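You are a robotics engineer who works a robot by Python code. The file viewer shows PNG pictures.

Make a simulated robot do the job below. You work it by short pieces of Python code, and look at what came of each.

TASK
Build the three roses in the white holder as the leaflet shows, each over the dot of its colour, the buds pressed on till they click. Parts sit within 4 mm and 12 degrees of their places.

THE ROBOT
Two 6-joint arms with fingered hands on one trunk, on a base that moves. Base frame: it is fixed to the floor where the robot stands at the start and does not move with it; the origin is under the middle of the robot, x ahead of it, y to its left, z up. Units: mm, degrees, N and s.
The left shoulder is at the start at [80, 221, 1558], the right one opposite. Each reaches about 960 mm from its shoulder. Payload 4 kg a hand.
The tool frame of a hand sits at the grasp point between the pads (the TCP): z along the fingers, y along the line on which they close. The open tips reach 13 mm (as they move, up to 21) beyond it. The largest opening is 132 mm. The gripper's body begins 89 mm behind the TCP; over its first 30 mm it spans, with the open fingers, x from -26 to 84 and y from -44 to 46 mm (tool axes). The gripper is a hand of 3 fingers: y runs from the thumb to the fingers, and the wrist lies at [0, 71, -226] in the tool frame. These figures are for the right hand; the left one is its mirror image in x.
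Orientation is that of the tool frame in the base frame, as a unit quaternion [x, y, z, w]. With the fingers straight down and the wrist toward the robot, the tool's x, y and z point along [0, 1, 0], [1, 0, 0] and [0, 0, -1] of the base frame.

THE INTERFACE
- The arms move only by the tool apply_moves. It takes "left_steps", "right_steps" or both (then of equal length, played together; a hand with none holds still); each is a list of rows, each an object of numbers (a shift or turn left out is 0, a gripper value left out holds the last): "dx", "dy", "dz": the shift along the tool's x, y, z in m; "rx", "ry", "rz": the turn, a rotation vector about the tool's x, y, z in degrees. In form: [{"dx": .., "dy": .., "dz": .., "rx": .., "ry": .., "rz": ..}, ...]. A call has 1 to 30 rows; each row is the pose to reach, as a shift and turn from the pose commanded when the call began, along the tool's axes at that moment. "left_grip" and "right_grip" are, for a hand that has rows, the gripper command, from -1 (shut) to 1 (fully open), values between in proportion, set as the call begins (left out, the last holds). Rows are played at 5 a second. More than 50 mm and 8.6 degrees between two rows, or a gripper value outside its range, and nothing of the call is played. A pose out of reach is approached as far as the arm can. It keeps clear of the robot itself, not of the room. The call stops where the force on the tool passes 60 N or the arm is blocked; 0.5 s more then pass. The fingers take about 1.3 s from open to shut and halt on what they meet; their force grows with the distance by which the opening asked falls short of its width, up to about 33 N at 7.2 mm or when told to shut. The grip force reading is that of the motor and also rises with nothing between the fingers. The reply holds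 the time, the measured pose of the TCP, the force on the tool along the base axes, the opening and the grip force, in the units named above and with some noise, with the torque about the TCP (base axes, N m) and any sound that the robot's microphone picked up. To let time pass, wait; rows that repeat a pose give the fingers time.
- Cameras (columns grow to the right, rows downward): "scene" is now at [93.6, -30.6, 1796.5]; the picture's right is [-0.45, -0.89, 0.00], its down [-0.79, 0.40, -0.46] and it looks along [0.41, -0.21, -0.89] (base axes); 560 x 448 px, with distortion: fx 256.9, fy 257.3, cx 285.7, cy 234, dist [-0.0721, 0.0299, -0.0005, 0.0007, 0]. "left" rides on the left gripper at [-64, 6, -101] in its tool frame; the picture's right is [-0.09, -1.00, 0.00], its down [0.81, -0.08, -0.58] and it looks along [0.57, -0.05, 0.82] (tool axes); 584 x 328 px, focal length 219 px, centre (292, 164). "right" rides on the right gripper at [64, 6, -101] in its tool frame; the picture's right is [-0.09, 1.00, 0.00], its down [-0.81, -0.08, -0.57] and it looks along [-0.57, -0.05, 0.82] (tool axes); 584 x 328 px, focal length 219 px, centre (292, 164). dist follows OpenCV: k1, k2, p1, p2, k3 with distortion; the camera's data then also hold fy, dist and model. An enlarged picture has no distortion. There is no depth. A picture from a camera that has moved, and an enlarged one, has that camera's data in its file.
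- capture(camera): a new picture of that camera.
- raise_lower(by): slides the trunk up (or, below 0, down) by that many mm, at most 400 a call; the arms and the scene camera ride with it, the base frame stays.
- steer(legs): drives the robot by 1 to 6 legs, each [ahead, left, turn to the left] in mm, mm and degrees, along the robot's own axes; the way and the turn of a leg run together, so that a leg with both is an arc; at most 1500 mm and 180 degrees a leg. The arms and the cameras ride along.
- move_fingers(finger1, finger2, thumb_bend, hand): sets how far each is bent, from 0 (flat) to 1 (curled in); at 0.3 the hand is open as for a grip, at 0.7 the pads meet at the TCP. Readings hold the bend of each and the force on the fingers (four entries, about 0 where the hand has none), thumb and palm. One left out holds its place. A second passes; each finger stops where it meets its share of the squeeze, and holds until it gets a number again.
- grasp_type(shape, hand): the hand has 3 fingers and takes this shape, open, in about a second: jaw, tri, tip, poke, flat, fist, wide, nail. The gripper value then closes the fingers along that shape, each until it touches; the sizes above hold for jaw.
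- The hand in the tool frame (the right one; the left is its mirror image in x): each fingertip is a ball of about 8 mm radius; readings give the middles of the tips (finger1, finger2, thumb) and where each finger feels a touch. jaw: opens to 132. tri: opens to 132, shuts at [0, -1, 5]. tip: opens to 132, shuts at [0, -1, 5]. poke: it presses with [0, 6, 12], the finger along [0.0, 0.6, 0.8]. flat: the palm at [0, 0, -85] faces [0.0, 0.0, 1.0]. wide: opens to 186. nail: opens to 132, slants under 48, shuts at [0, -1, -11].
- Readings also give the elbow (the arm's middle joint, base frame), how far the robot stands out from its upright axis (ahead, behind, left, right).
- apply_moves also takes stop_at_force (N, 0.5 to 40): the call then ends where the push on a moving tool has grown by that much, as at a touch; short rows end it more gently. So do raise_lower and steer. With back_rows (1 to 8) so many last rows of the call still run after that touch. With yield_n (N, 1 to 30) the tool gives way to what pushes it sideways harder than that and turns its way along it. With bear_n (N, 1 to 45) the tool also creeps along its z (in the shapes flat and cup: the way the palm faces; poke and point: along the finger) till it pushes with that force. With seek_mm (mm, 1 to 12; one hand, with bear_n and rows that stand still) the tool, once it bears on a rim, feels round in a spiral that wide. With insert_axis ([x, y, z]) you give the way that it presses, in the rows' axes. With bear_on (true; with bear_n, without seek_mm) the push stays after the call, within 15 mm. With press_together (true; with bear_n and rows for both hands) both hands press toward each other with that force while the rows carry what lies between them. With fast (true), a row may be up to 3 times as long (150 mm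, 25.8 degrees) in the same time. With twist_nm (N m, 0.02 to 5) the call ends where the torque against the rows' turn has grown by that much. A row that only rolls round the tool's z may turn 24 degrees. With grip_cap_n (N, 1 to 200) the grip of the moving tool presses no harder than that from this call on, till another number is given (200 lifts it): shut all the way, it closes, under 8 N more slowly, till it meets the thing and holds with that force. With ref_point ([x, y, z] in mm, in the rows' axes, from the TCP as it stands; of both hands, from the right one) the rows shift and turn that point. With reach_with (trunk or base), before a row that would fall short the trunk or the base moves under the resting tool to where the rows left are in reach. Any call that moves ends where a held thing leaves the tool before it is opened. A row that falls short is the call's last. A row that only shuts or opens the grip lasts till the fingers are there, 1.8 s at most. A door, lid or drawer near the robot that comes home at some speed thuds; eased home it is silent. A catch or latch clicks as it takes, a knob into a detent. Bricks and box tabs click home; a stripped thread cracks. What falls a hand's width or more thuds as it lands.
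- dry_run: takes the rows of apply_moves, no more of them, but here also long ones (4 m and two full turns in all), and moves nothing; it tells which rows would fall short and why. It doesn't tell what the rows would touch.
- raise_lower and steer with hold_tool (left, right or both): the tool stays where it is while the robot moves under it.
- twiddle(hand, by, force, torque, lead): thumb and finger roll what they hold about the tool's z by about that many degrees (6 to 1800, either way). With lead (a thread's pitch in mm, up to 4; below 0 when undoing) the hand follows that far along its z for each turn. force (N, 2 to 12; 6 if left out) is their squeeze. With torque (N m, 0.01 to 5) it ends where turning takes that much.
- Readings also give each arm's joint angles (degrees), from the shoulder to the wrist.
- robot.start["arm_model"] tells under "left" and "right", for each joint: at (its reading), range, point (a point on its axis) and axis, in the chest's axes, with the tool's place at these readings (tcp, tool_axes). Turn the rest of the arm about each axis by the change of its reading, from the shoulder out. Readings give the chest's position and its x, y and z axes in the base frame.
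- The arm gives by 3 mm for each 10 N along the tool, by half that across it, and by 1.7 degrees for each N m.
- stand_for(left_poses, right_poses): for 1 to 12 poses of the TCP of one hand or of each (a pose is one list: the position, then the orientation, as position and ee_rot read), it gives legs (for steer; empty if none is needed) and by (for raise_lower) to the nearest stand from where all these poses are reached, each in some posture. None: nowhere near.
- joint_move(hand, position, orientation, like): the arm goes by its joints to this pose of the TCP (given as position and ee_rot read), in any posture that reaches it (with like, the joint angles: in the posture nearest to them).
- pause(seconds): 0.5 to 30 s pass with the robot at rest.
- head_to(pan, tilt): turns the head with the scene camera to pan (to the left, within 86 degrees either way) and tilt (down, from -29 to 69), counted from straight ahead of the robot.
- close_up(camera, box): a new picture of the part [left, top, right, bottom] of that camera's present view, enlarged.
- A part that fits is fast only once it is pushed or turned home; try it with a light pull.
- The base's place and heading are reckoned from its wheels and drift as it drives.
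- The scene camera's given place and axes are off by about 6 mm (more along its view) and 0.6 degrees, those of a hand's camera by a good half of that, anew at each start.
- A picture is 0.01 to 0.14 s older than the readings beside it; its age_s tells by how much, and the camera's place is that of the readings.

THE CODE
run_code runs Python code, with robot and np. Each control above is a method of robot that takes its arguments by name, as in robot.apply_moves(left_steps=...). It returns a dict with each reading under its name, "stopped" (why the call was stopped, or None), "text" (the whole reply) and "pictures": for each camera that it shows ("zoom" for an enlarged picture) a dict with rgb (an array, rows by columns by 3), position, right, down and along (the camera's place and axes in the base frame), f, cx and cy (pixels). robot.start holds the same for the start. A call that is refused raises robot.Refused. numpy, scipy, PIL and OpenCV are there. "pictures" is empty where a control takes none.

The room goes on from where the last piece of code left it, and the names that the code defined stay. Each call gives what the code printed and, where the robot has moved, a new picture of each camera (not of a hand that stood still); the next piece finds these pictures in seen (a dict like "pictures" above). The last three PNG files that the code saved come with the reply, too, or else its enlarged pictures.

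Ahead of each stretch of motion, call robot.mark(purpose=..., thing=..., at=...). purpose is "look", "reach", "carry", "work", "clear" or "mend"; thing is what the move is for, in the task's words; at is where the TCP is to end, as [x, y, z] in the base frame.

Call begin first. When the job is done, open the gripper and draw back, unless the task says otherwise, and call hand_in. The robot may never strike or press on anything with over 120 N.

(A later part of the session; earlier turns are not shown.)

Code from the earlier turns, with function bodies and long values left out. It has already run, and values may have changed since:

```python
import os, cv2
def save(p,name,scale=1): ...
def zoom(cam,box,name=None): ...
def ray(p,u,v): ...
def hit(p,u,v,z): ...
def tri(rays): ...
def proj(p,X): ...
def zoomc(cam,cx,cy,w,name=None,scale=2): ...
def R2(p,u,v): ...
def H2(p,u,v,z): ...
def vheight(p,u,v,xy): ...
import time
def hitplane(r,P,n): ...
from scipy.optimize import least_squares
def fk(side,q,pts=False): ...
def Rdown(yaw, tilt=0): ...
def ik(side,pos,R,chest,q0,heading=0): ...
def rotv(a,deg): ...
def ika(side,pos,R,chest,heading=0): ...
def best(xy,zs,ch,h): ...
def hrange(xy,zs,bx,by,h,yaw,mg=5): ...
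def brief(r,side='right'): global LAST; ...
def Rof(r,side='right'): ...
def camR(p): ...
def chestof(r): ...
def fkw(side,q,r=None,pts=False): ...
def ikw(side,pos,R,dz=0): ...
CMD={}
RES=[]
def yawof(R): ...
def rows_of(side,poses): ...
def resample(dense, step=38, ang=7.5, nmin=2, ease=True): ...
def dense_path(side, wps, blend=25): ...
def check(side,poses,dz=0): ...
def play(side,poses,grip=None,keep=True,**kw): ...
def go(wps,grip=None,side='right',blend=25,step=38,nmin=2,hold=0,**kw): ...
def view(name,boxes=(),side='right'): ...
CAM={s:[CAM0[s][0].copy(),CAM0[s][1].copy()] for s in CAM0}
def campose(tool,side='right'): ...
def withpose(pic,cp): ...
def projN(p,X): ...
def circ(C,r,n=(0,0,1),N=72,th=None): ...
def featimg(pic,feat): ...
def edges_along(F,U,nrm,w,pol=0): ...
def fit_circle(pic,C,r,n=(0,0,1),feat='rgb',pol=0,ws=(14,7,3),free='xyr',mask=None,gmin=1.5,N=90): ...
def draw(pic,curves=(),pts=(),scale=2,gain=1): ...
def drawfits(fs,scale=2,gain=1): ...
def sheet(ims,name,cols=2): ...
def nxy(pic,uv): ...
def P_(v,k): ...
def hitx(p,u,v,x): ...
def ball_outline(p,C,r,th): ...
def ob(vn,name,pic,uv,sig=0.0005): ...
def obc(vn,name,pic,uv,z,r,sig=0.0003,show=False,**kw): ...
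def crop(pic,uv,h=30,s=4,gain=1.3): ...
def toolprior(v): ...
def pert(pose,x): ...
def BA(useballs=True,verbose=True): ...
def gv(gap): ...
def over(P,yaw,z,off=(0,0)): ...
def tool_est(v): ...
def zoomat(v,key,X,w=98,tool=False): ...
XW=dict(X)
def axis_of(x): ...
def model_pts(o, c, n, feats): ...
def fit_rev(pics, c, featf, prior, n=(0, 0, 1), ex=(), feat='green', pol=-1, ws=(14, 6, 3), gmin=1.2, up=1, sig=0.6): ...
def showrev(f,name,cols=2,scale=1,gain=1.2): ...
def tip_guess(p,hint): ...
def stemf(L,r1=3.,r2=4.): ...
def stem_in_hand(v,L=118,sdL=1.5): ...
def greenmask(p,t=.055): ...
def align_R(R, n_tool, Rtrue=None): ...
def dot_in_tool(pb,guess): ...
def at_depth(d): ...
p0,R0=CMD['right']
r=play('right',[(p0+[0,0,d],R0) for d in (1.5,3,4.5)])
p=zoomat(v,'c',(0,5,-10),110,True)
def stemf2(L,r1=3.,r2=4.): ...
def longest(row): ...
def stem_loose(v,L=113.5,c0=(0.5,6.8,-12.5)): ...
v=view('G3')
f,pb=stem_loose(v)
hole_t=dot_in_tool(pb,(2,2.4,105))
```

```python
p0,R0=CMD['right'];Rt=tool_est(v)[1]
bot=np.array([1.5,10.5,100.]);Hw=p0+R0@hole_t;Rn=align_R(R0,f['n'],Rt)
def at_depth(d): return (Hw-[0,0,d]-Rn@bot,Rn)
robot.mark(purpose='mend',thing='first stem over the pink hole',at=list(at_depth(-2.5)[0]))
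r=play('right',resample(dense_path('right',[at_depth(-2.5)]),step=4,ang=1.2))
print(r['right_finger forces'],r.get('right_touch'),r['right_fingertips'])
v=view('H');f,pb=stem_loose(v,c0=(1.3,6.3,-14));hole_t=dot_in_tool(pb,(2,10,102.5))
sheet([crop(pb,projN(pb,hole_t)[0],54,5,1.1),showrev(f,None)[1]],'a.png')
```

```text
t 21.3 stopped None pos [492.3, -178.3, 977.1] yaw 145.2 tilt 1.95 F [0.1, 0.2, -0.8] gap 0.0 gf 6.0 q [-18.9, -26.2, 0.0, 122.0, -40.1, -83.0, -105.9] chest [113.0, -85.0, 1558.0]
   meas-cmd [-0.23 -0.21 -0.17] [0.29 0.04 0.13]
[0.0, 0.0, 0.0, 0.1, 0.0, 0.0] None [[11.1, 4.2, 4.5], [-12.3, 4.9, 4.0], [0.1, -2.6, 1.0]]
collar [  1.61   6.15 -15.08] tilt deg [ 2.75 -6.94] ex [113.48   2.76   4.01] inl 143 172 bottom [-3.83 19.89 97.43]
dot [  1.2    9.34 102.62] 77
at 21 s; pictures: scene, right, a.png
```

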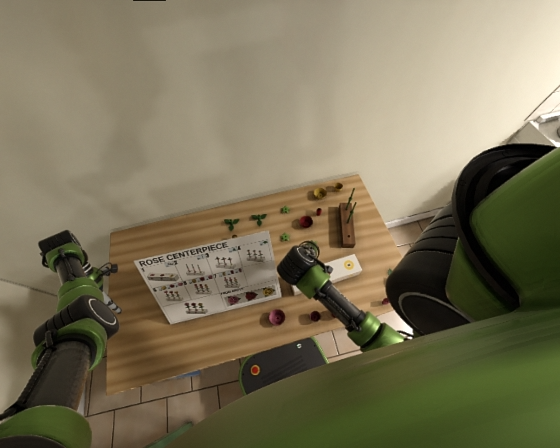

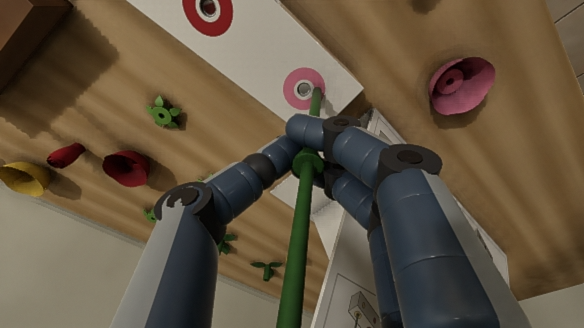

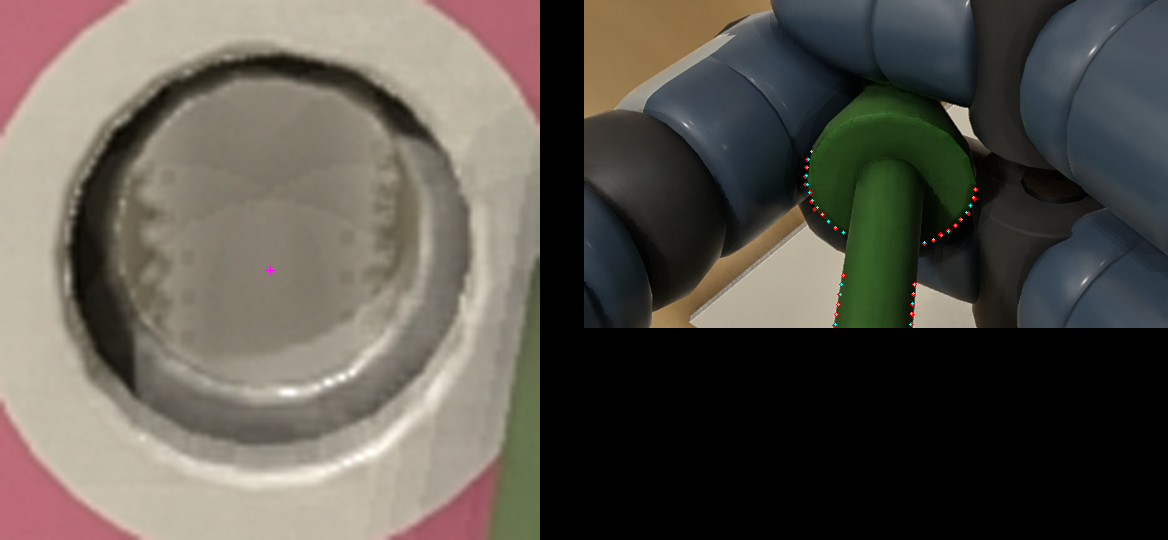

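```python
print(r['right_bend'],[ (x[5]['right_bend'],x[5]['right_fingertips']) for x in RES[-4:]])
robot.mark(purpose='mend',thing='first stem: steady it in the fingers',at=list(CMD['right'][0]))
r=robot.move_fingers(finger1=0.712,finger2=0.712,thumb_bend=0.715,hand='right');brief(r)
print(r['right_bend'],r['right_finger forces'],r.get('right_touch'),r['right_fingertips'])
v=view('I');f,pb=stem_loose(v,c0=(1.3,6.3,-14));hole_t=dot_in_tool(pb,(2,10,102.5))
I=showrev(f,None);sheet(I[:2],'a.png')
```

```text
[0.72, 0.72, 0.72] [([0.69, 0.68, 0.69], [[12.2, 10.6, 4.7], [-11.8, 11.6, 5.3], [-0.7, -9.5, 2.6]]), ([0.71, 0.71, 0.73], [[11.9, 6.1, 3.9], [-12.0, 7.3, 3.8], [-0.8, -4.9, 2.0]]), ([0.71, 0.71, 0.73], [[11.1, 4.2, 4.5], [-12.5, 6.0, 4.3], [0.3, -4.0, 1.6]]), ([0.72, 0.72, 0.72], [[11.1, 4.2, 4.5], [-12.3, 4.9, 4.0], [0.1, -2.6, 1.0]])]
t 22.7 stopped None pos [492.3, -178.3, 977.1] yaw 145.2 tilt 1.95 F [0.0, 0.5, -0.5] gap 2.2 gf 0.1 q [-18.9, -26.3, 0.0, 122.0, -40.1, -83.0, -106.0] chest [113.0, -85.0, 1558.0]
[0.71, 0.71, 0.71] [0.3, 0.4, 0.0, 0.1, 0.0, 0.0] [[4.5, 9.0, -1.3], [-4.7, 9.1, -0.8], None] [[12.2, 6.2, 4.0], [-11.7, 5.6, 4.4], [-0.5, -7.6, 2.7]]
collar [  1.46   6.43 -14.96] tilt deg [-0.11 -8.09] ex [113.5    2.84   3.8 ] inl 157 176 bottom [ 1.68 22.46 97.4 ]
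dot [  1.15   9.4  102.76] 77
at 23 s; pictures: scene, a.png
```

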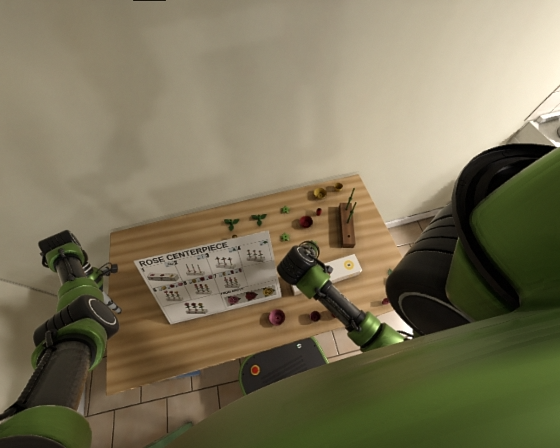

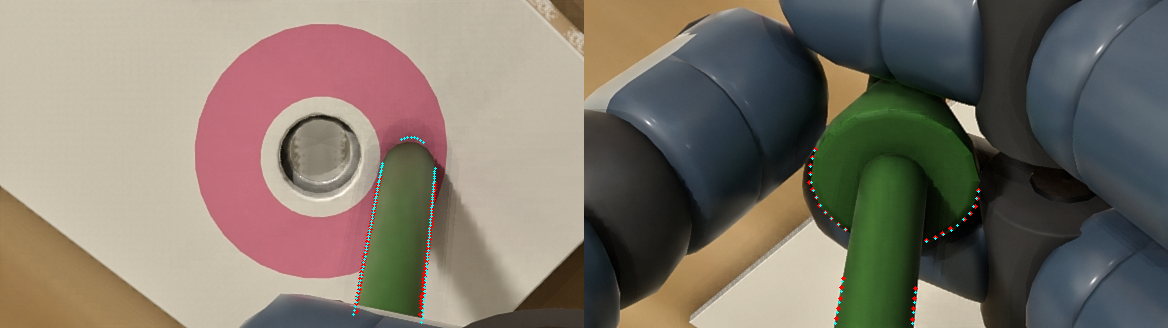

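```python
def stemf2(L,r1=3.,r2=4.,rc=7.3):
    return [('side',r1,14,r1,60,40),('side',r2,-55,r2,-L+5,50),('ring',rc,-.3,75,150,12),('ring',rc,-.3,210,270,10),('ring',r2-1,-L,-35,35,12)]
def stem_loose(v,L=114,c0=(0,6.4,-13)):
    p=zoomat(v,'c',(0,5,-10),110,True);pb=zoomat(v,'bot',(0,12,105),98,True);pm=zoomat(v,'mid',(0,5,-45),130,True)
    m=greenmask(pb);n_,lab=cv2.connectedComponents(m.astype(np.uint8));l=lab[255,int(longest(m[255]).mean())]
    ys,xs=np.nonzero(lab==l);ub=np.array([xs[ys<ys.min()+3].mean()+.5,ys.min()])
    def g(x):
        n=axis_of(x)*[1,1,-1]
        return np.r_[(projN(pb,x[:3]-n*L+[2.95,0,0])[0]-ub)/.5,(x[:3]-c0)/[.1,.5,.5]]
    x=least_squares(g,[*c0,0,0]).x
    f=fit_rev([pb,p,pm],x[:3],stemf2,[.05,2,1.5,.01,.05,.1,.2,.2,.3],n=x[3:5],ex=(L,2.9,3.9,7.3),up=-1,ws=(8,5,3))
    f['bot']=f['c']-f['n']*f['ex'][0]
    print('collar',f['c'],'tilt deg',f['n'][:2]*57.3,'ex',f['ex'],'inl',f['inl'],f['N'],'bottom',f['bot'],'px',projN(pb,f['bot']+[2.95,0,0])[0],ub)
    return f,pb
f,pb=stem_loose(v);hole_t=dot_in_tool(pb,(1.2,9.4,102.5))
p0,R0=CMD['right'];Rt=tool_est(v)[1]
bot=f['bot'].copy();Hw=p0+R0@hole_t;Rn=align_R(R0,f['n'],Rt);Bw=p0+R0@bot
print(Bw-Hw)
robot.mark(purpose='mend',thing='first stem over the pink hole',at=list(at_depth(-3)[0]))
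poses=resample(dense_path('right',[(Bw+[0,0,1]-Rn@bot,Rn),at_depth(-3)],blend=4),step=5,ang=1.6);print(check('right',poses),len(poses))
r=play('right',poses+[poses[-1]])
print(r['right_finger forces'],r.get('right_touch'),r['right_fingertips'])
v=view('J');f,pb=stem_loose(v);hole_t=dot_in_tool(pb,bot+[0,0,3])
sheet([crop(pb,projN(pb,hole_t)[0],54,5,1.1),showrev(f,None)[0]],'a.png')
```

```text
collar [  0.     6.5  -12.74] tilt deg [ 1.35 -7.84] ex [114.     2.88   4.01   7.62] inl 155 179 bottom [ -2.68  22.09 100.16] px [360.99 165.52] [363.67 185.  ]
dot [  1.16   9.39 102.68] 79
[-8.28 10.47  2.07]
25.667924456054692 8
t 24.6 stopped stopped in row 7 (right hand): the held thing left the tool; the commanded pose is now the measured one pos [489.8, -174.0, 979.2] yaw 145.2 tilt 8.02 F [0.2, 0.5, 0.0] gap 3.1 gf 0.7 q [-26.6, -26.0, 0.0, 120.5, -47.4, -87.2, -100.1] chest [113.0, -85.0, 1558.0]
[0.4, 0.3, 0.1, 0.1, 0.0, 0.0] None [[12.2, 6.2, 4.0], [-11.8, 8.8, 5.2], [-0.2, -7.9, 2.9]]
collar [ -0.01   6.84 -13.72] tilt deg [ -1.82 -10.04] ex [113.99   2.8    3.94   6.93] inl 107 133 bottom [ 3.61 26.81 98.45] px [393.5  122.51] [396.88 132.  ]
dot [ -0.36  15.26 105.3 ] 38
at 25 s; pictures: scene, right, a.png
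```

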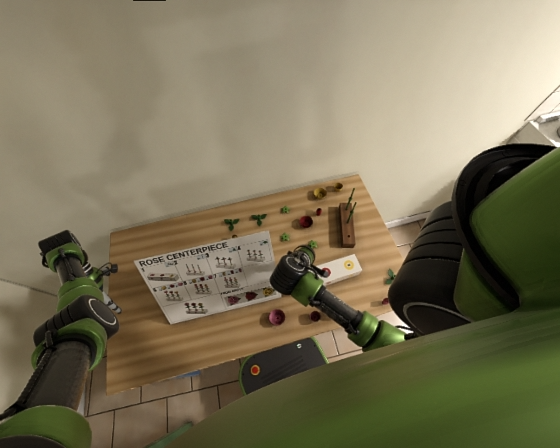

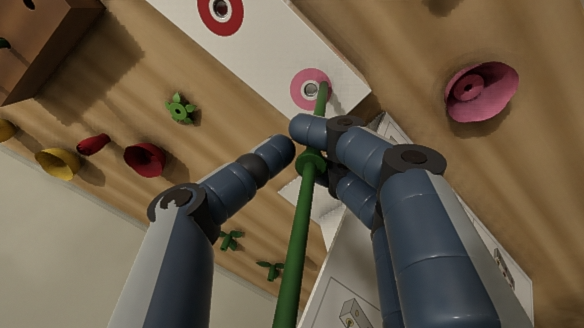

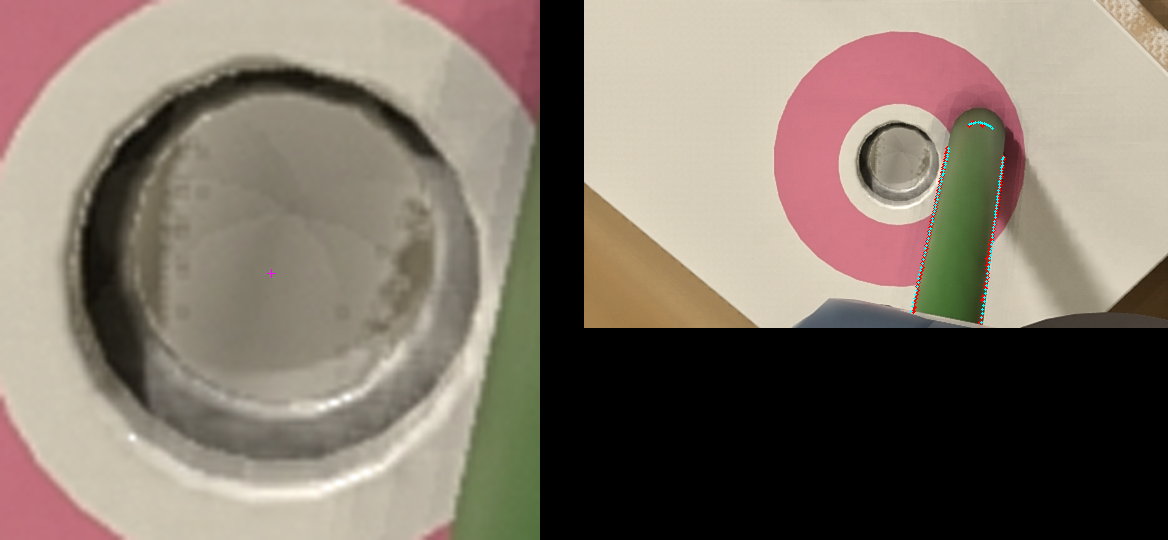

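```python
def tool_up(v): return tool_est(v)[1].T@np.array([0,0,1.])
def dot_in_tool(pb,guess,v=None):
    n=(0,0,1) if v is None else -tool_up(v)
    fd=fit_circle(pb,guess,18.97,n=n,feat='sat',pol=-1,free='xyz',ws=(45,20,7,3));print('dot',fd['C'],fd['inl']);return fd['C']
def stem_loose(v,ub,L=114,c0=(0,6.4,-13)):
    p,pb,pm=[withpose(v['z'][k],CAM['right']) for k in ('c','bot','mid')]
    def g(x):
        n=axis_of(x)*[1,1,-1]
        return np.r_[(projN(pb,x[:3]-n*L+[2.95,0,0])[0]-ub)/.5,(x[:3]-c0)/[.1,.5,.5]]
    x=least_squares(g,[*c0,0,0]).x
    f=fit_rev([pb,p,pm],x[:3],stemf2,[.3,2,1.5,.005,.05,.1,.2,.2,.3],n=x[3:5],ex=(L,2.9,3.9,7.3),up=-1,ws=(6,4,3),feat='rgb',pol=0)
    f['bot']=f['c']-f['n']*f['ex'][0]
    print('collar',f['c'],'tilt deg',f['n'][:2]*57.3,'ex',f['ex'],'inl',f['inl'],f['N'],'bottom',f['bot'],'px',projN(pb,f['bot']+[2.95,0,0])[0],ub)
    return f,pb
f,pb=stem_loose(v,(397,108));hole_t=dot_in_tool(pb,(-.4,15.3,105),v)
u=tool_up(v);print('up',u[:2]*57.3,'foot-hole world',tool_est(v)[1]@(f['bot']-hole_t))
I=showrev(f,None);sheet(I[:2],'a.png')
```

```text
collar [ -0.06   7.22 -13.74] tilt deg [-2.95 -9.98] ex [114.     2.19   3.91   7.53] inl 141 168 bottom [ 5.82 27.08 98.37] px [395.23 106.84] (397, 108)
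dot [  0.11  15.19 102.63] 81
up [ 1.19 -7.92] foot-hole world [-13.37   2.45   2.69]
at 25 s; pictures: a.png
```

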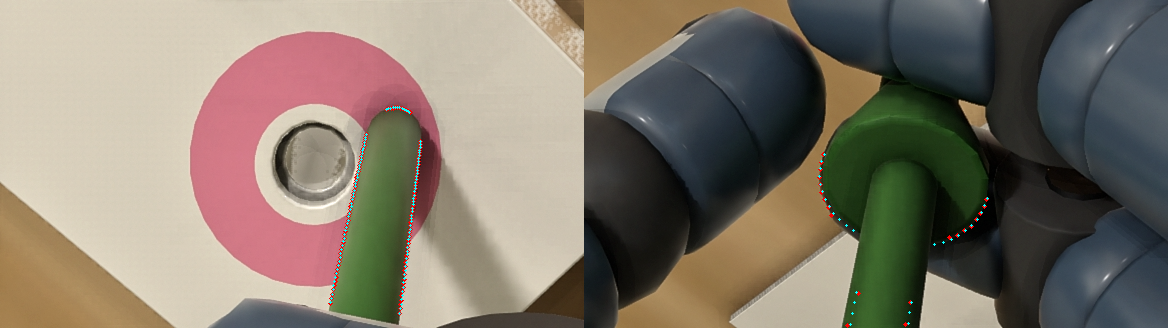

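```python
p0,R0=CMD['right'];d=R0@(hole_t-f['bot']);print(d)
tgt=p0+[d[0],d[1],1.5]
robot.mark(purpose='mend',thing='first stem over the pink hole',at=list(tgt))
poses=[(p0+[0,0,1.5],R0),(p0+[d[0]*.1,d[1]*.1,2.5],R0)]+[(p0+[d[0]*t,d[1]*t,2.5-t],R0) for t in (.3,.55,.8,.95,1)]
r=play('right',poses)
print(r['right_finger forces'],r.get('right_touch'),r['right_fingertips'])
v=view('K');zoomat(v,'c',(0,5,-10),110,True);pb=zoomat(v,'bot',(3,22,102),98,True);zoomat(v,'mid',(0,5,-45),130,True)
hole_t=dot_in_tool(pb,(5.8,27,104),v)
sheet([draw(pb,[],[f['bot']+[2.95,0,0],hole_t],2)],'a.png',1)
```

```text
[13.37 -2.46 -2.69]
t 26.9 stopped stopped in row 7 (right hand): the held thing left the tool; the commanded pose is now the measured one pos [502.4, -176.9, 981.2] yaw 145.2 tilt 8.02 F [0.1, 0.4, -0.4] gap 4.2 gf 0.5 q [-23.7, -24.9, 0.0, 120.1, -47.0, -85.5, -102.6] chest [113.1, -85.0, 1558.0]
[0.4, 0.3, 0.1, 0.1, 0.0, 0.0] [None, [-3.8, 9.9, 1.1], None] [[11.1, 7.2, 4.5], [-12.3, 7.1, 3.4], [-0.2, -7.9, 2.9]]
dot [  4.75  27.33 102.7 ] 83
at 28 s; pictures: scene, right, a.png
```

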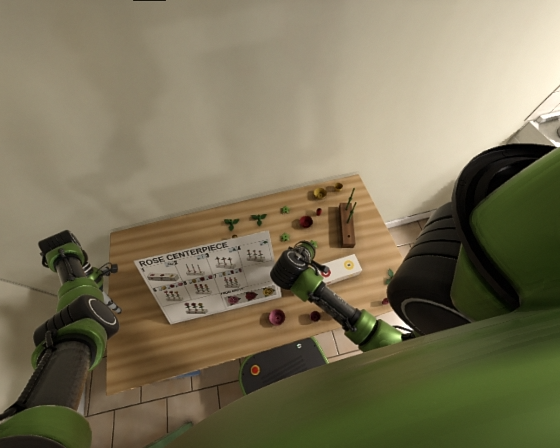

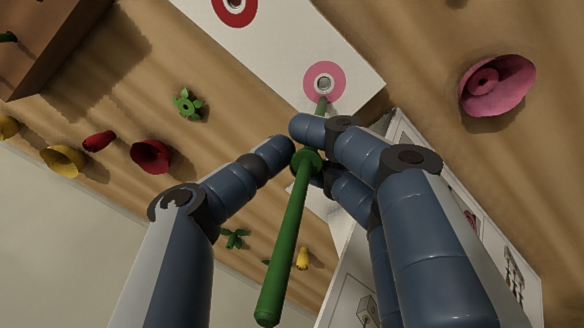

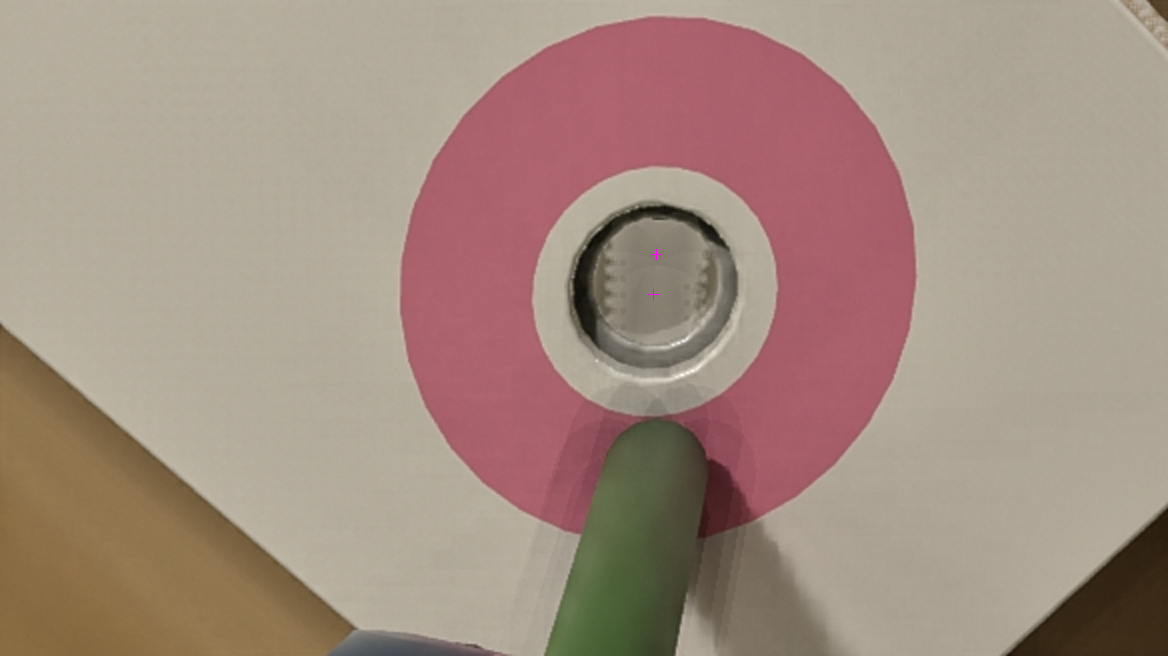

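```python
p0,R0=CMD['right']
robot.mark(purpose='mend',thing='first stem: steady it in the fingers',at=list(p0+[0,0,1.5]))
r=play('right',[(p0+[0,0,1.5],R0)]*4,grip=-0.96)
print(r['right_bend'],r['right_finger forces'],r.get('right_touch'),r['right_fingertips'])
time.sleep(1.5)
v=view('L');p=zoomat(v,'c',(0,5,-10),110,True);pb=zoomat(v,'bot',(0,22,102),98,True);zoomat(v,'mid',(0,5,-45),130,True)
hole_t=dot_in_tool(pb,(4.8,27,104),v)
sheet([draw(pb,[],[hole_t],1),p['rgb']],'a.png')
```

```text
t 28.9 stopped None pos [502.5, -176.7, 982.6] yaw 145.2 tilt 8.02 F [-0.5, -0.6, 0.2] gap 1.9 gf 0.0 q [-23.7, -25.0, 0.0, 120.4, -47.0, -85.7, -102.7] chest [113.0, -85.0, 1558.0]
   meas-cmd [ 0.1  0.2 -0.1] [0. 0. 0.]
[0.69, 0.69, 0.7] [0.4, 0.2, 0.1, 0.0, 0.0, 0.1] None [[12.3, 8.9, 5.1], [-12.1, 9.2, 4.8], [-0.1, -9.3, 3.8]]
dot [  4.41  27.37 104.24] 70
at 29 s; pictures: scene, a.png
```

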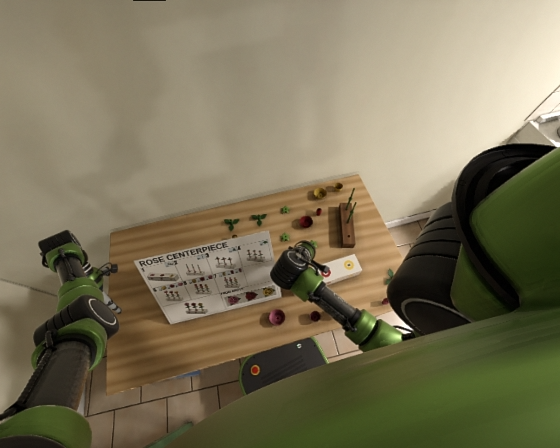

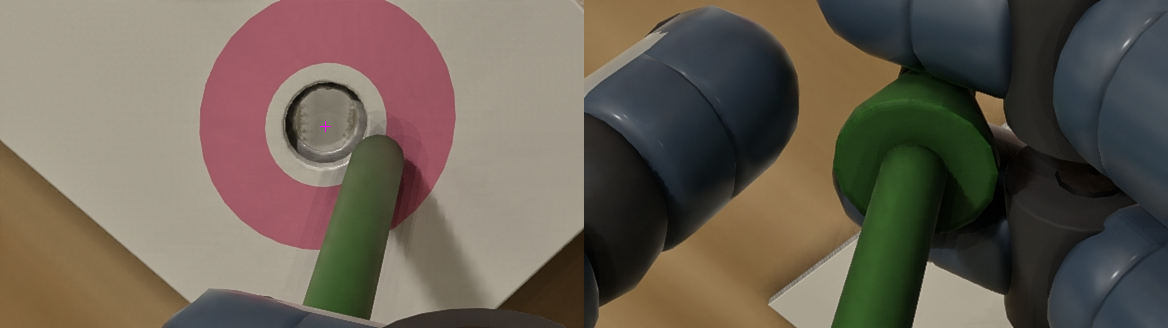

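```python
f,pb=stem_loose(v,(382,134),c0=(0,7.8,-11.5))
p0,R0=CMD['right'];d=R0@(hole_t-f['bot']);print(d)
tgt=p0+[d[0],d[1],0]
robot.mark(purpose='mend',thing='first stem over the pink hole',at=list(tgt))
poses=[(p0+[d[0]*t,d[1]*t,0],R0) for t in (.1,.3,.55,.8,.95,1)]
r=play('right',poses)
print(r['right_finger forces'],r.get('right_touch'),r['right_fingertips'])
v=view('M');p=zoomat(v,'c',(0,5,-10),110,True);pb=zoomat(v,'bot',(0,30,102),98,True);zoomat(v,'mid',(0,5,-45),130,True)
hole_t=dot_in_tool(pb,f['bot']+[0,0,3],v)
sheet([draw(pb,[],[f['bot']+[2.95,0,0],hole_t],2)],'a.png',1)
```

```text
collar [ -0.11   7.99 -11.69] tilt deg [ -0.56 -13.45] ex [114.     2.55   3.92   7.21] inl 166 189 bottom [ 1.02 34.75 99.11] px [380.   134.38] (382, 134)
[ 4.58 -7.44 -3.99]
t 30.5 stopped None pos [507.1, -183.6, 983.0] yaw 145.1 tilt 7.87 F [0.1, 0.1, -0.2] gap 1.9 gf 0.0 q [-21.5, -25.2, 0.0, 120.4, -46.6, -84.0, -104.2] chest [113.0, -85.0, 1558.0]
   meas-cmd [0.12 0.74 0.3 ] [ 0.06  0.16 -0.06]
[0.3, 0.2, 0.0, 0.0, 0.0, 0.0] None [[12.3, 8.9, 5.1], [-12.1, 9.2, 4.8], [-0.1, -9.3, 3.8]]
dot [  1.52  35.4  102.68] 83
at 30 s; pictures: scene, right, a.png
```

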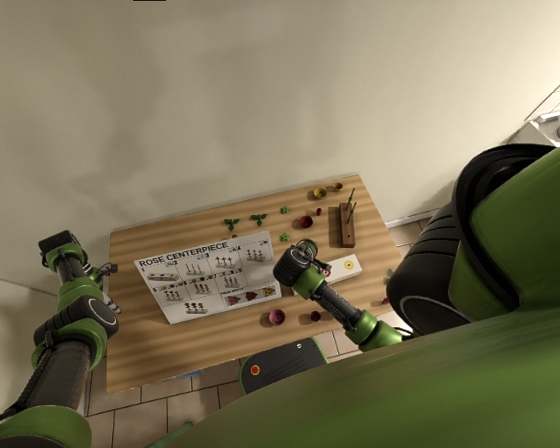

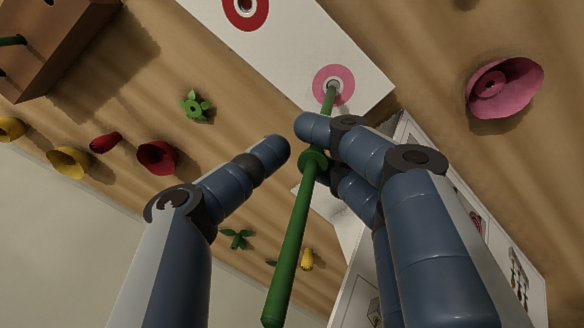

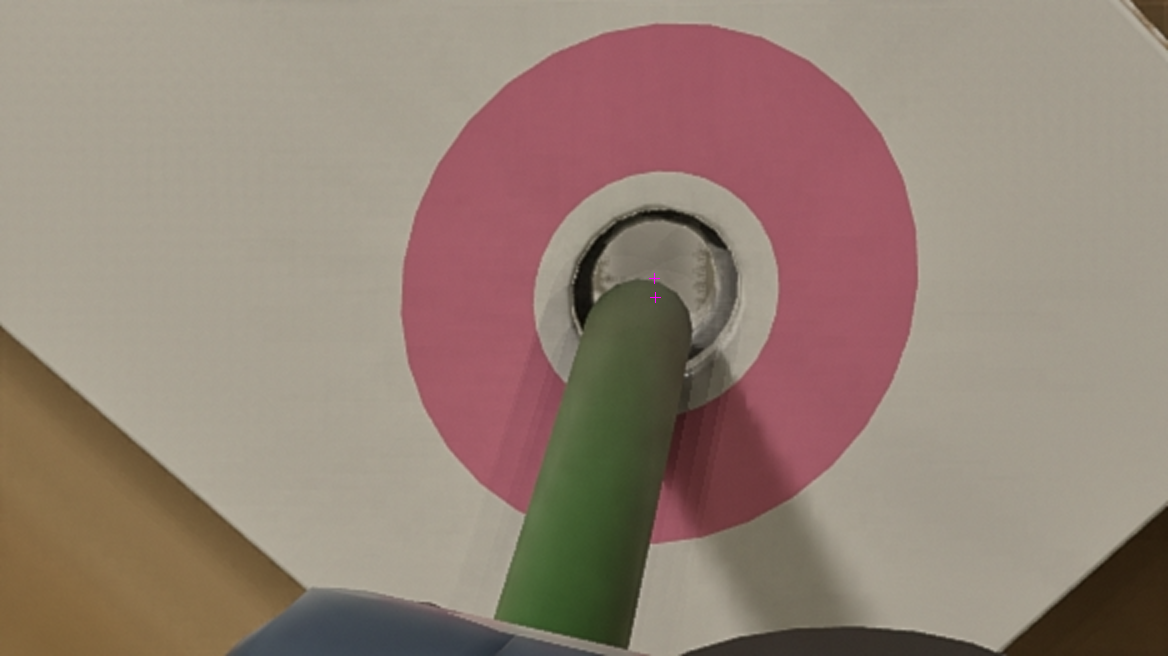

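```python
f,pb=stem_loose(v,(323,139.5),c0=(0,7.8,-11.5))
p0,R0=CMD['right'];d=R0@(hole_t-f['bot']);print(d)
poses=[(p0+[d[0],d[1],z],R0) for z in (0,-1.5,-3.5,-5.5,-7.5,-9.5)]
robot.mark(purpose='mend',thing='first stem into the pink hole',at=list(poses[-1][0]))
r=play('right',poses)
print(r['right_finger forces'],r.get('right_touch'),r['right_fingertips'])
v=view('N');p=zoomat(v,'c',(0,5,-10),110,True);pb=zoomat(v,'bot',(0,30,94),98,True);zoomat(v,'mid',(0,5,-45),130,True)
hole_t=dot_in_tool(pb,f['bot']+[0,-1,-6],v)
sheet([crop(pb,projN(pb,hole_t)[0],54,5,1.1),p['rgb']],'a.png')
```

```text
collar [ -0.11   8.06 -11.83] tilt deg [ -0.59 -13.03] ex [114.     2.55   3.91   7.16] inl 164 189 bottom [ 1.06 33.99 99.18] px [321.79 139.53] (323, 139.5)
[-1.05  0.09 -3.66]
t 32.0 stopped None pos [505.8, -184.5, 972.2] yaw 145.1 tilt 8.08 F [0.0, -0.2, -0.1] gap 1.9 gf 0.1 q [-21.7, -25.2, 0.0, 118.9, -46.8, -83.2, -102.9] chest [113.0, -85.0, 1558.0]
   meas-cmd [-0.12 -0.24 -1.  ] [-0.15  0.05 -0.06]
[0.3, 0.3, 0.1, 0.1, 0.1, 0.0] None [[12.3, 8.9, 5.1], [-12.1, 9.2, 4.8], [-0.1, -9.3, 3.8]]
dot [ 1.13 33.21 93.93] 83
at 32 s; pictures: scene, right, a.png
```

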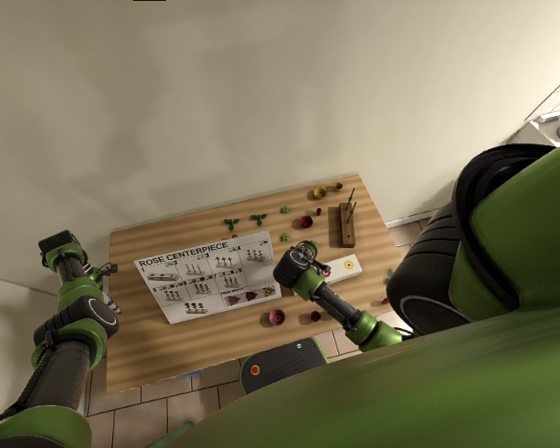

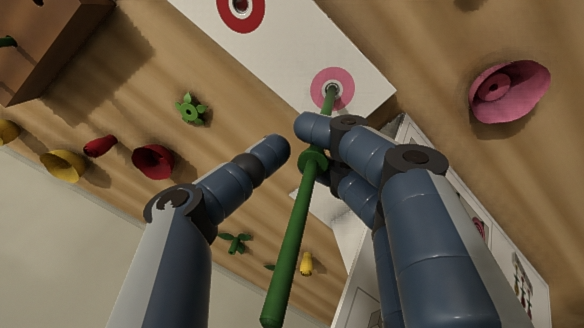

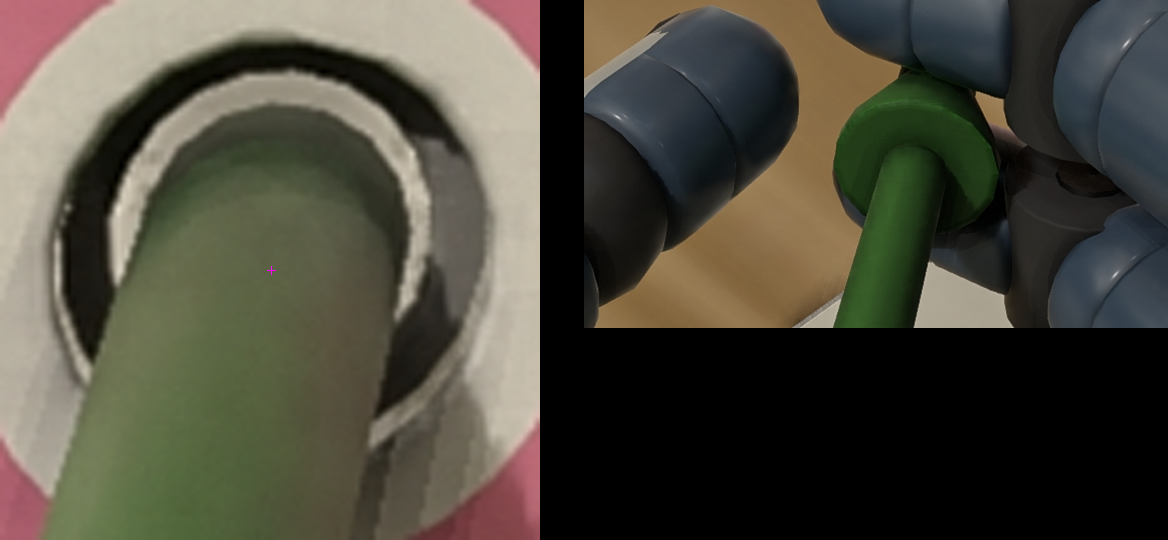

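```python
p0,R0=CMD['right'];cr=np.array([0.1,10.6,-.5]);d=tool_est(v)[1]@(hole_t-cr);print(d)
seq=[(.15,-1),(.4,-2.5),(.7,-4.5),(.9,-7),(1,-10),(1,-14),(1,-19),(1,-24),(1,-28),(1,-31)]
poses=[(p0+[d[0]*t,d[1]*t,z],R0) for t,z in seq]
robot.mark(purpose='carry',thing='first stem into the pink hole',at=list(poses[-1][0]))
r=play('right',poses,stop_at_force=3)
print(r['right_finger forces'],r.get('right_touch'),r['right_fingertips'])
v=view('O');p=zoomat(v,'c',(0,5,-10),110,True);pb=zoomat(v,'bot',(0,20,64),110,True)
sheet([pb['rgb'],p['rgb']],'a.png')
```

```text
[ -9.38   2.81 -96.61]
t 34.4 stopped None pos [496.7, -181.9, 941.2] yaw 145.3 tilt 8.12 F [0.7, -0.6, -0.5] gap 2.6 gf 0.1 q [-23.8, -25.5, 0.0, 114.0, -47.6, -81.1, -97.6] chest [113.0, -85.0, 1558.0]
   meas-cmd [ 0.16 -0.45 -1.  ] [-0.1  -0.05  0.1 ]
[0.2, 0.3, 0.1, 0.0, 0.0, 0.0] [[4.0, 13.0, -0.4], [-3.8, 13.4, 1.0], None] [[12.2, 9.7, 4.6], [-12.4, 9.7, 5.3], [-0.1, -9.3, 3.8]]
at 35 s; pictures: scene, right, a.png
```

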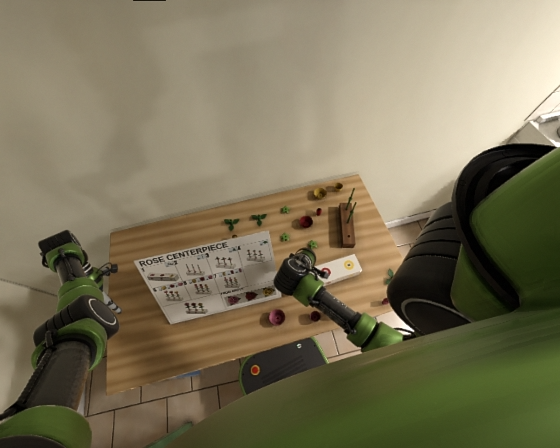

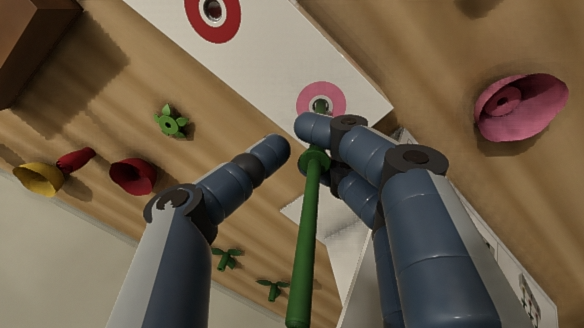

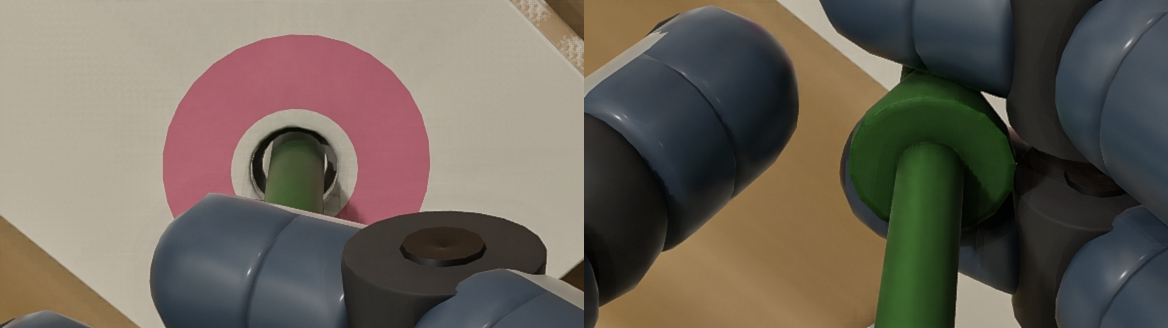

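```python
p0,R0=CMD['right']
poses=[(p0+[0,0,-z],R0) for z in (3,6,9,11,13,15,17)]
robot.mark(purpose='carry',thing='first stem down to the floor of the pink hole',at=list(poses[-1][0]))
r=play('right',poses,stop_at_force=3)
print(r['right_finger forces'],r.get('right_touch'),r['right_fingertips'])
v=view('P');p=zoomat(v,'c',(0,5,-10),110,True);pb=zoomat(v,'bot',(0,18,48),110,True)
hole_t=dot_in_tool(pb,(-1,17.5,48),v)
fc=fit_circle(p,(0,8.5,-14),7.3,n=-tool_up(v),free='xyz',ws=(14,6,3));print(fc['C'],fc['inl'])
sheet([pb['rgb'],drawfits([fc],1)],'a.png')
```

```text
t 36.9 stopped None pos [497.1, -180.9, 925.5] yaw 145.3 tilt 8.12 F [0.6, 0.4, 0.3] gap 1.8 gf 0.1 q [-23.8, -25.1, 0.0, 110.9, -47.9, -79.3, -95.5] chest [112.9, -85.0, 1558.1]
   meas-cmd [0.56 0.55 0.3 ] [-0.1  -0.05  0.1 ]
[0.1, 0.2, 0.0, 0.0, 0.0, 0.0] None [[12.0, 8.4, 6.0], [-12.4, 9.7, 5.3], [-0.1, -9.3, 3.8]]
dot [-0.8  17.84 47.65] 49
[  3.55   9.02 -17.28] 28
at 37 s; pictures: scene, right, a.png
```

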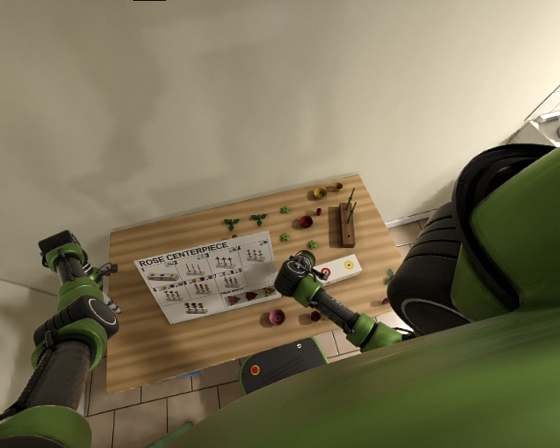

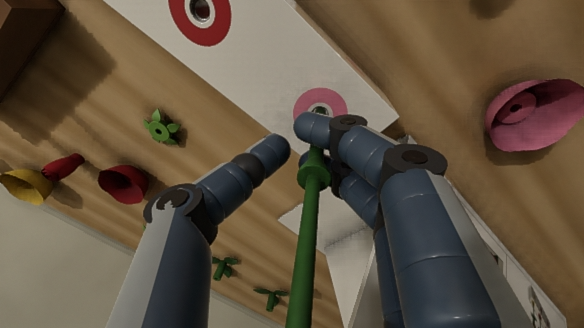

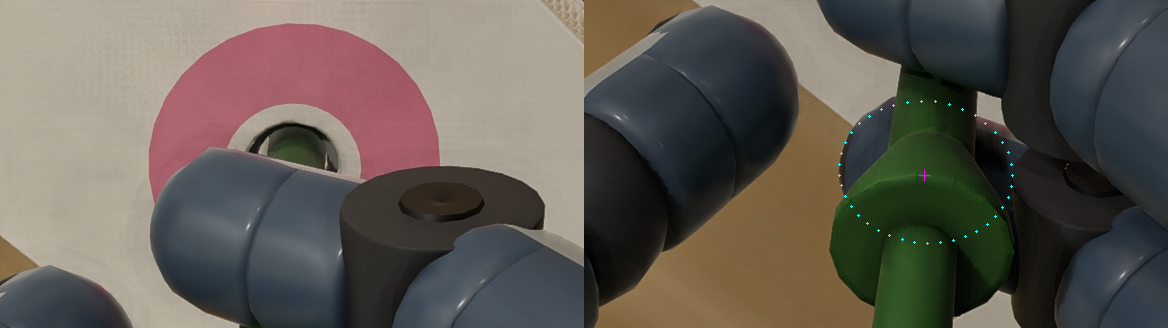

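```python
def reanchor(v):
    CMD[v['side']]=list(tool_est(v))
reanchor(v)
p0,R0=CMD['right']
robot.mark(purpose='clear',thing='first stem',at=list(p0+[0,0,115]))
c0=[p0.copy(),R0.copy()]
first=[(p0,R0),(p0,R0),(p0+[0,0,4],R0)];CMD['right']=list(first[-1])
rest=resample(dense_path('right',[over(XW['pink'],145,1000,(0,2)),over(XW['pink']+[15,-20,0],143,1048,(0,2))],blend=20),step=28);CMD['right']=c0
r=play('right',first+rest,grip=gv(38))
v=view('Q');pt=zoomat(v,'tip',XW['pink']+[0,0,135],98);pd=zoomat(v,'pink',XW['pink'],98);zoomat(v,'red',XW['red'],98);zoomat(v,'yel',XW['yel'],98)
sheet([pt['rgb'],pd['rgb']],'a.png')
```

```text
t 39.8 stopped None pos [502.3, -200.1, 1046.6] yaw 143.0 tilt 0.26 F [-0.6, -0.1, 0.0] gap 37.8 gf 0.0 q [-10.9, -24.6, 0.0, 133.2, -36.2, -90.6, -118.8] chest [113.1, -84.9, 1558.0]
   meas-cmd [ 0.24 -2.18 -1.4 ] [ 0.15  0.2  -0.02]
at 40 s; pictures: scene, right, a.png
```

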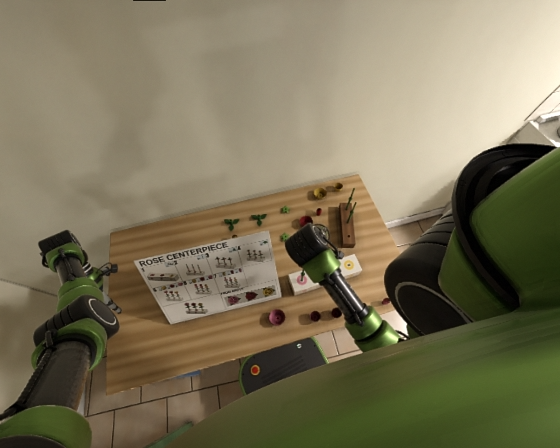

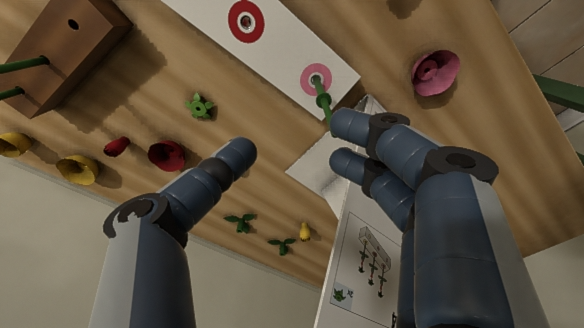

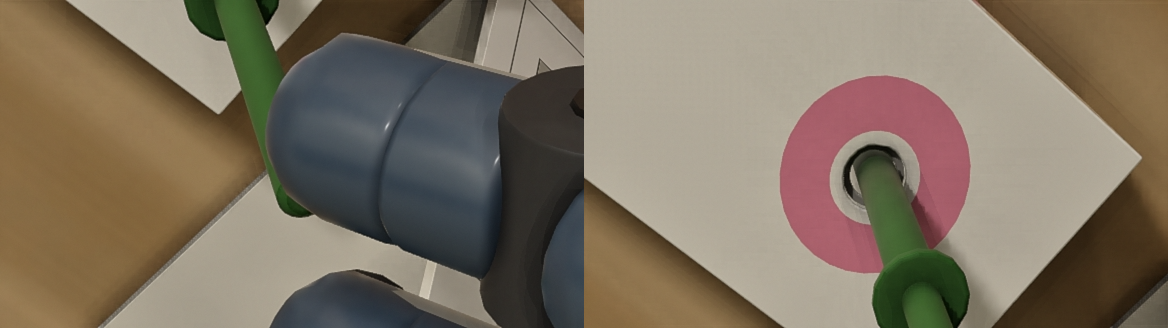

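```python
vQ=v
for k,(u,w_) in dict(sep3=(200,106),pout=(435,74),leaf1=(280,246),leaf2=(241,224),ybud=(305,231),rout=(167,156),rbud=(116,146),yout=(76,170),yin=(12,145),rackhole=(75,25),leaflet=(370,100)).items(): v['z'][k]=zoomc('right',u,w_,98)
sheet([v['z'][k]['rgb'] for k in ('sep3','pout','leaf1','ybud','rout','rackhole')],'a.png')
c2=XW['t2']-[0,0,66.7]
g=over(c2,125,940.5,(0,3.3))
robot.mark(purpose='reach',thing='second stem',at=list(g[0]))
r=go([over(c2,125,1040,(0,3.3)),g],grip=gv(36),blend=30)
def collar_in_tool(v,z):
    p=zoomat(v,'c',(0,3,z),130,True)
    f=fit_rev([p],(0,3,z),lambda rc:[('ring',rc,-.3,65,150,14),('ring',rc,-.3,210,295,14),('side',2.95,8,2.95,25,10)],[5,5,.01,1e-4,1e-4,.2],ex=(7.4,),up=-1,ws=(40,20,8,3))
    print('collar',f['c'],f['ex'],f['inl'],f['N']);return f
v=view('R');f=collar_in_tool(v,0);pt=zoomat(v,'tip',(0,3,-66),98,True);sheet([showrev(f,None)[0],draw(pt,[],[f['c']-[0,0,66.7]],1)],'b.png')
print(toolprior(v)[0]-v['cmd'][0])
```

```text
t 42.6 stopped None pos [713.4, -411.5, 939.4] yaw 125.0 tilt 0.26 F [0.8, 0.2, -0.5] gap 36.1 gf 0.0 q [31.6, 5.8, 0.0, 86.9, -29.0, -64.4, -130.9] chest [114.2, -84.8, 1557.3]
   meas-cmd [ 1.19 -0.76 -1.1 ] [0.18 0.18 0.02]
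collar [-1.25  3.44  0.  ] [7.46] 39 48
[ 0.7  -1.   -1.55]
at 43 s; pictures: scene, right, a.png, b.png
```

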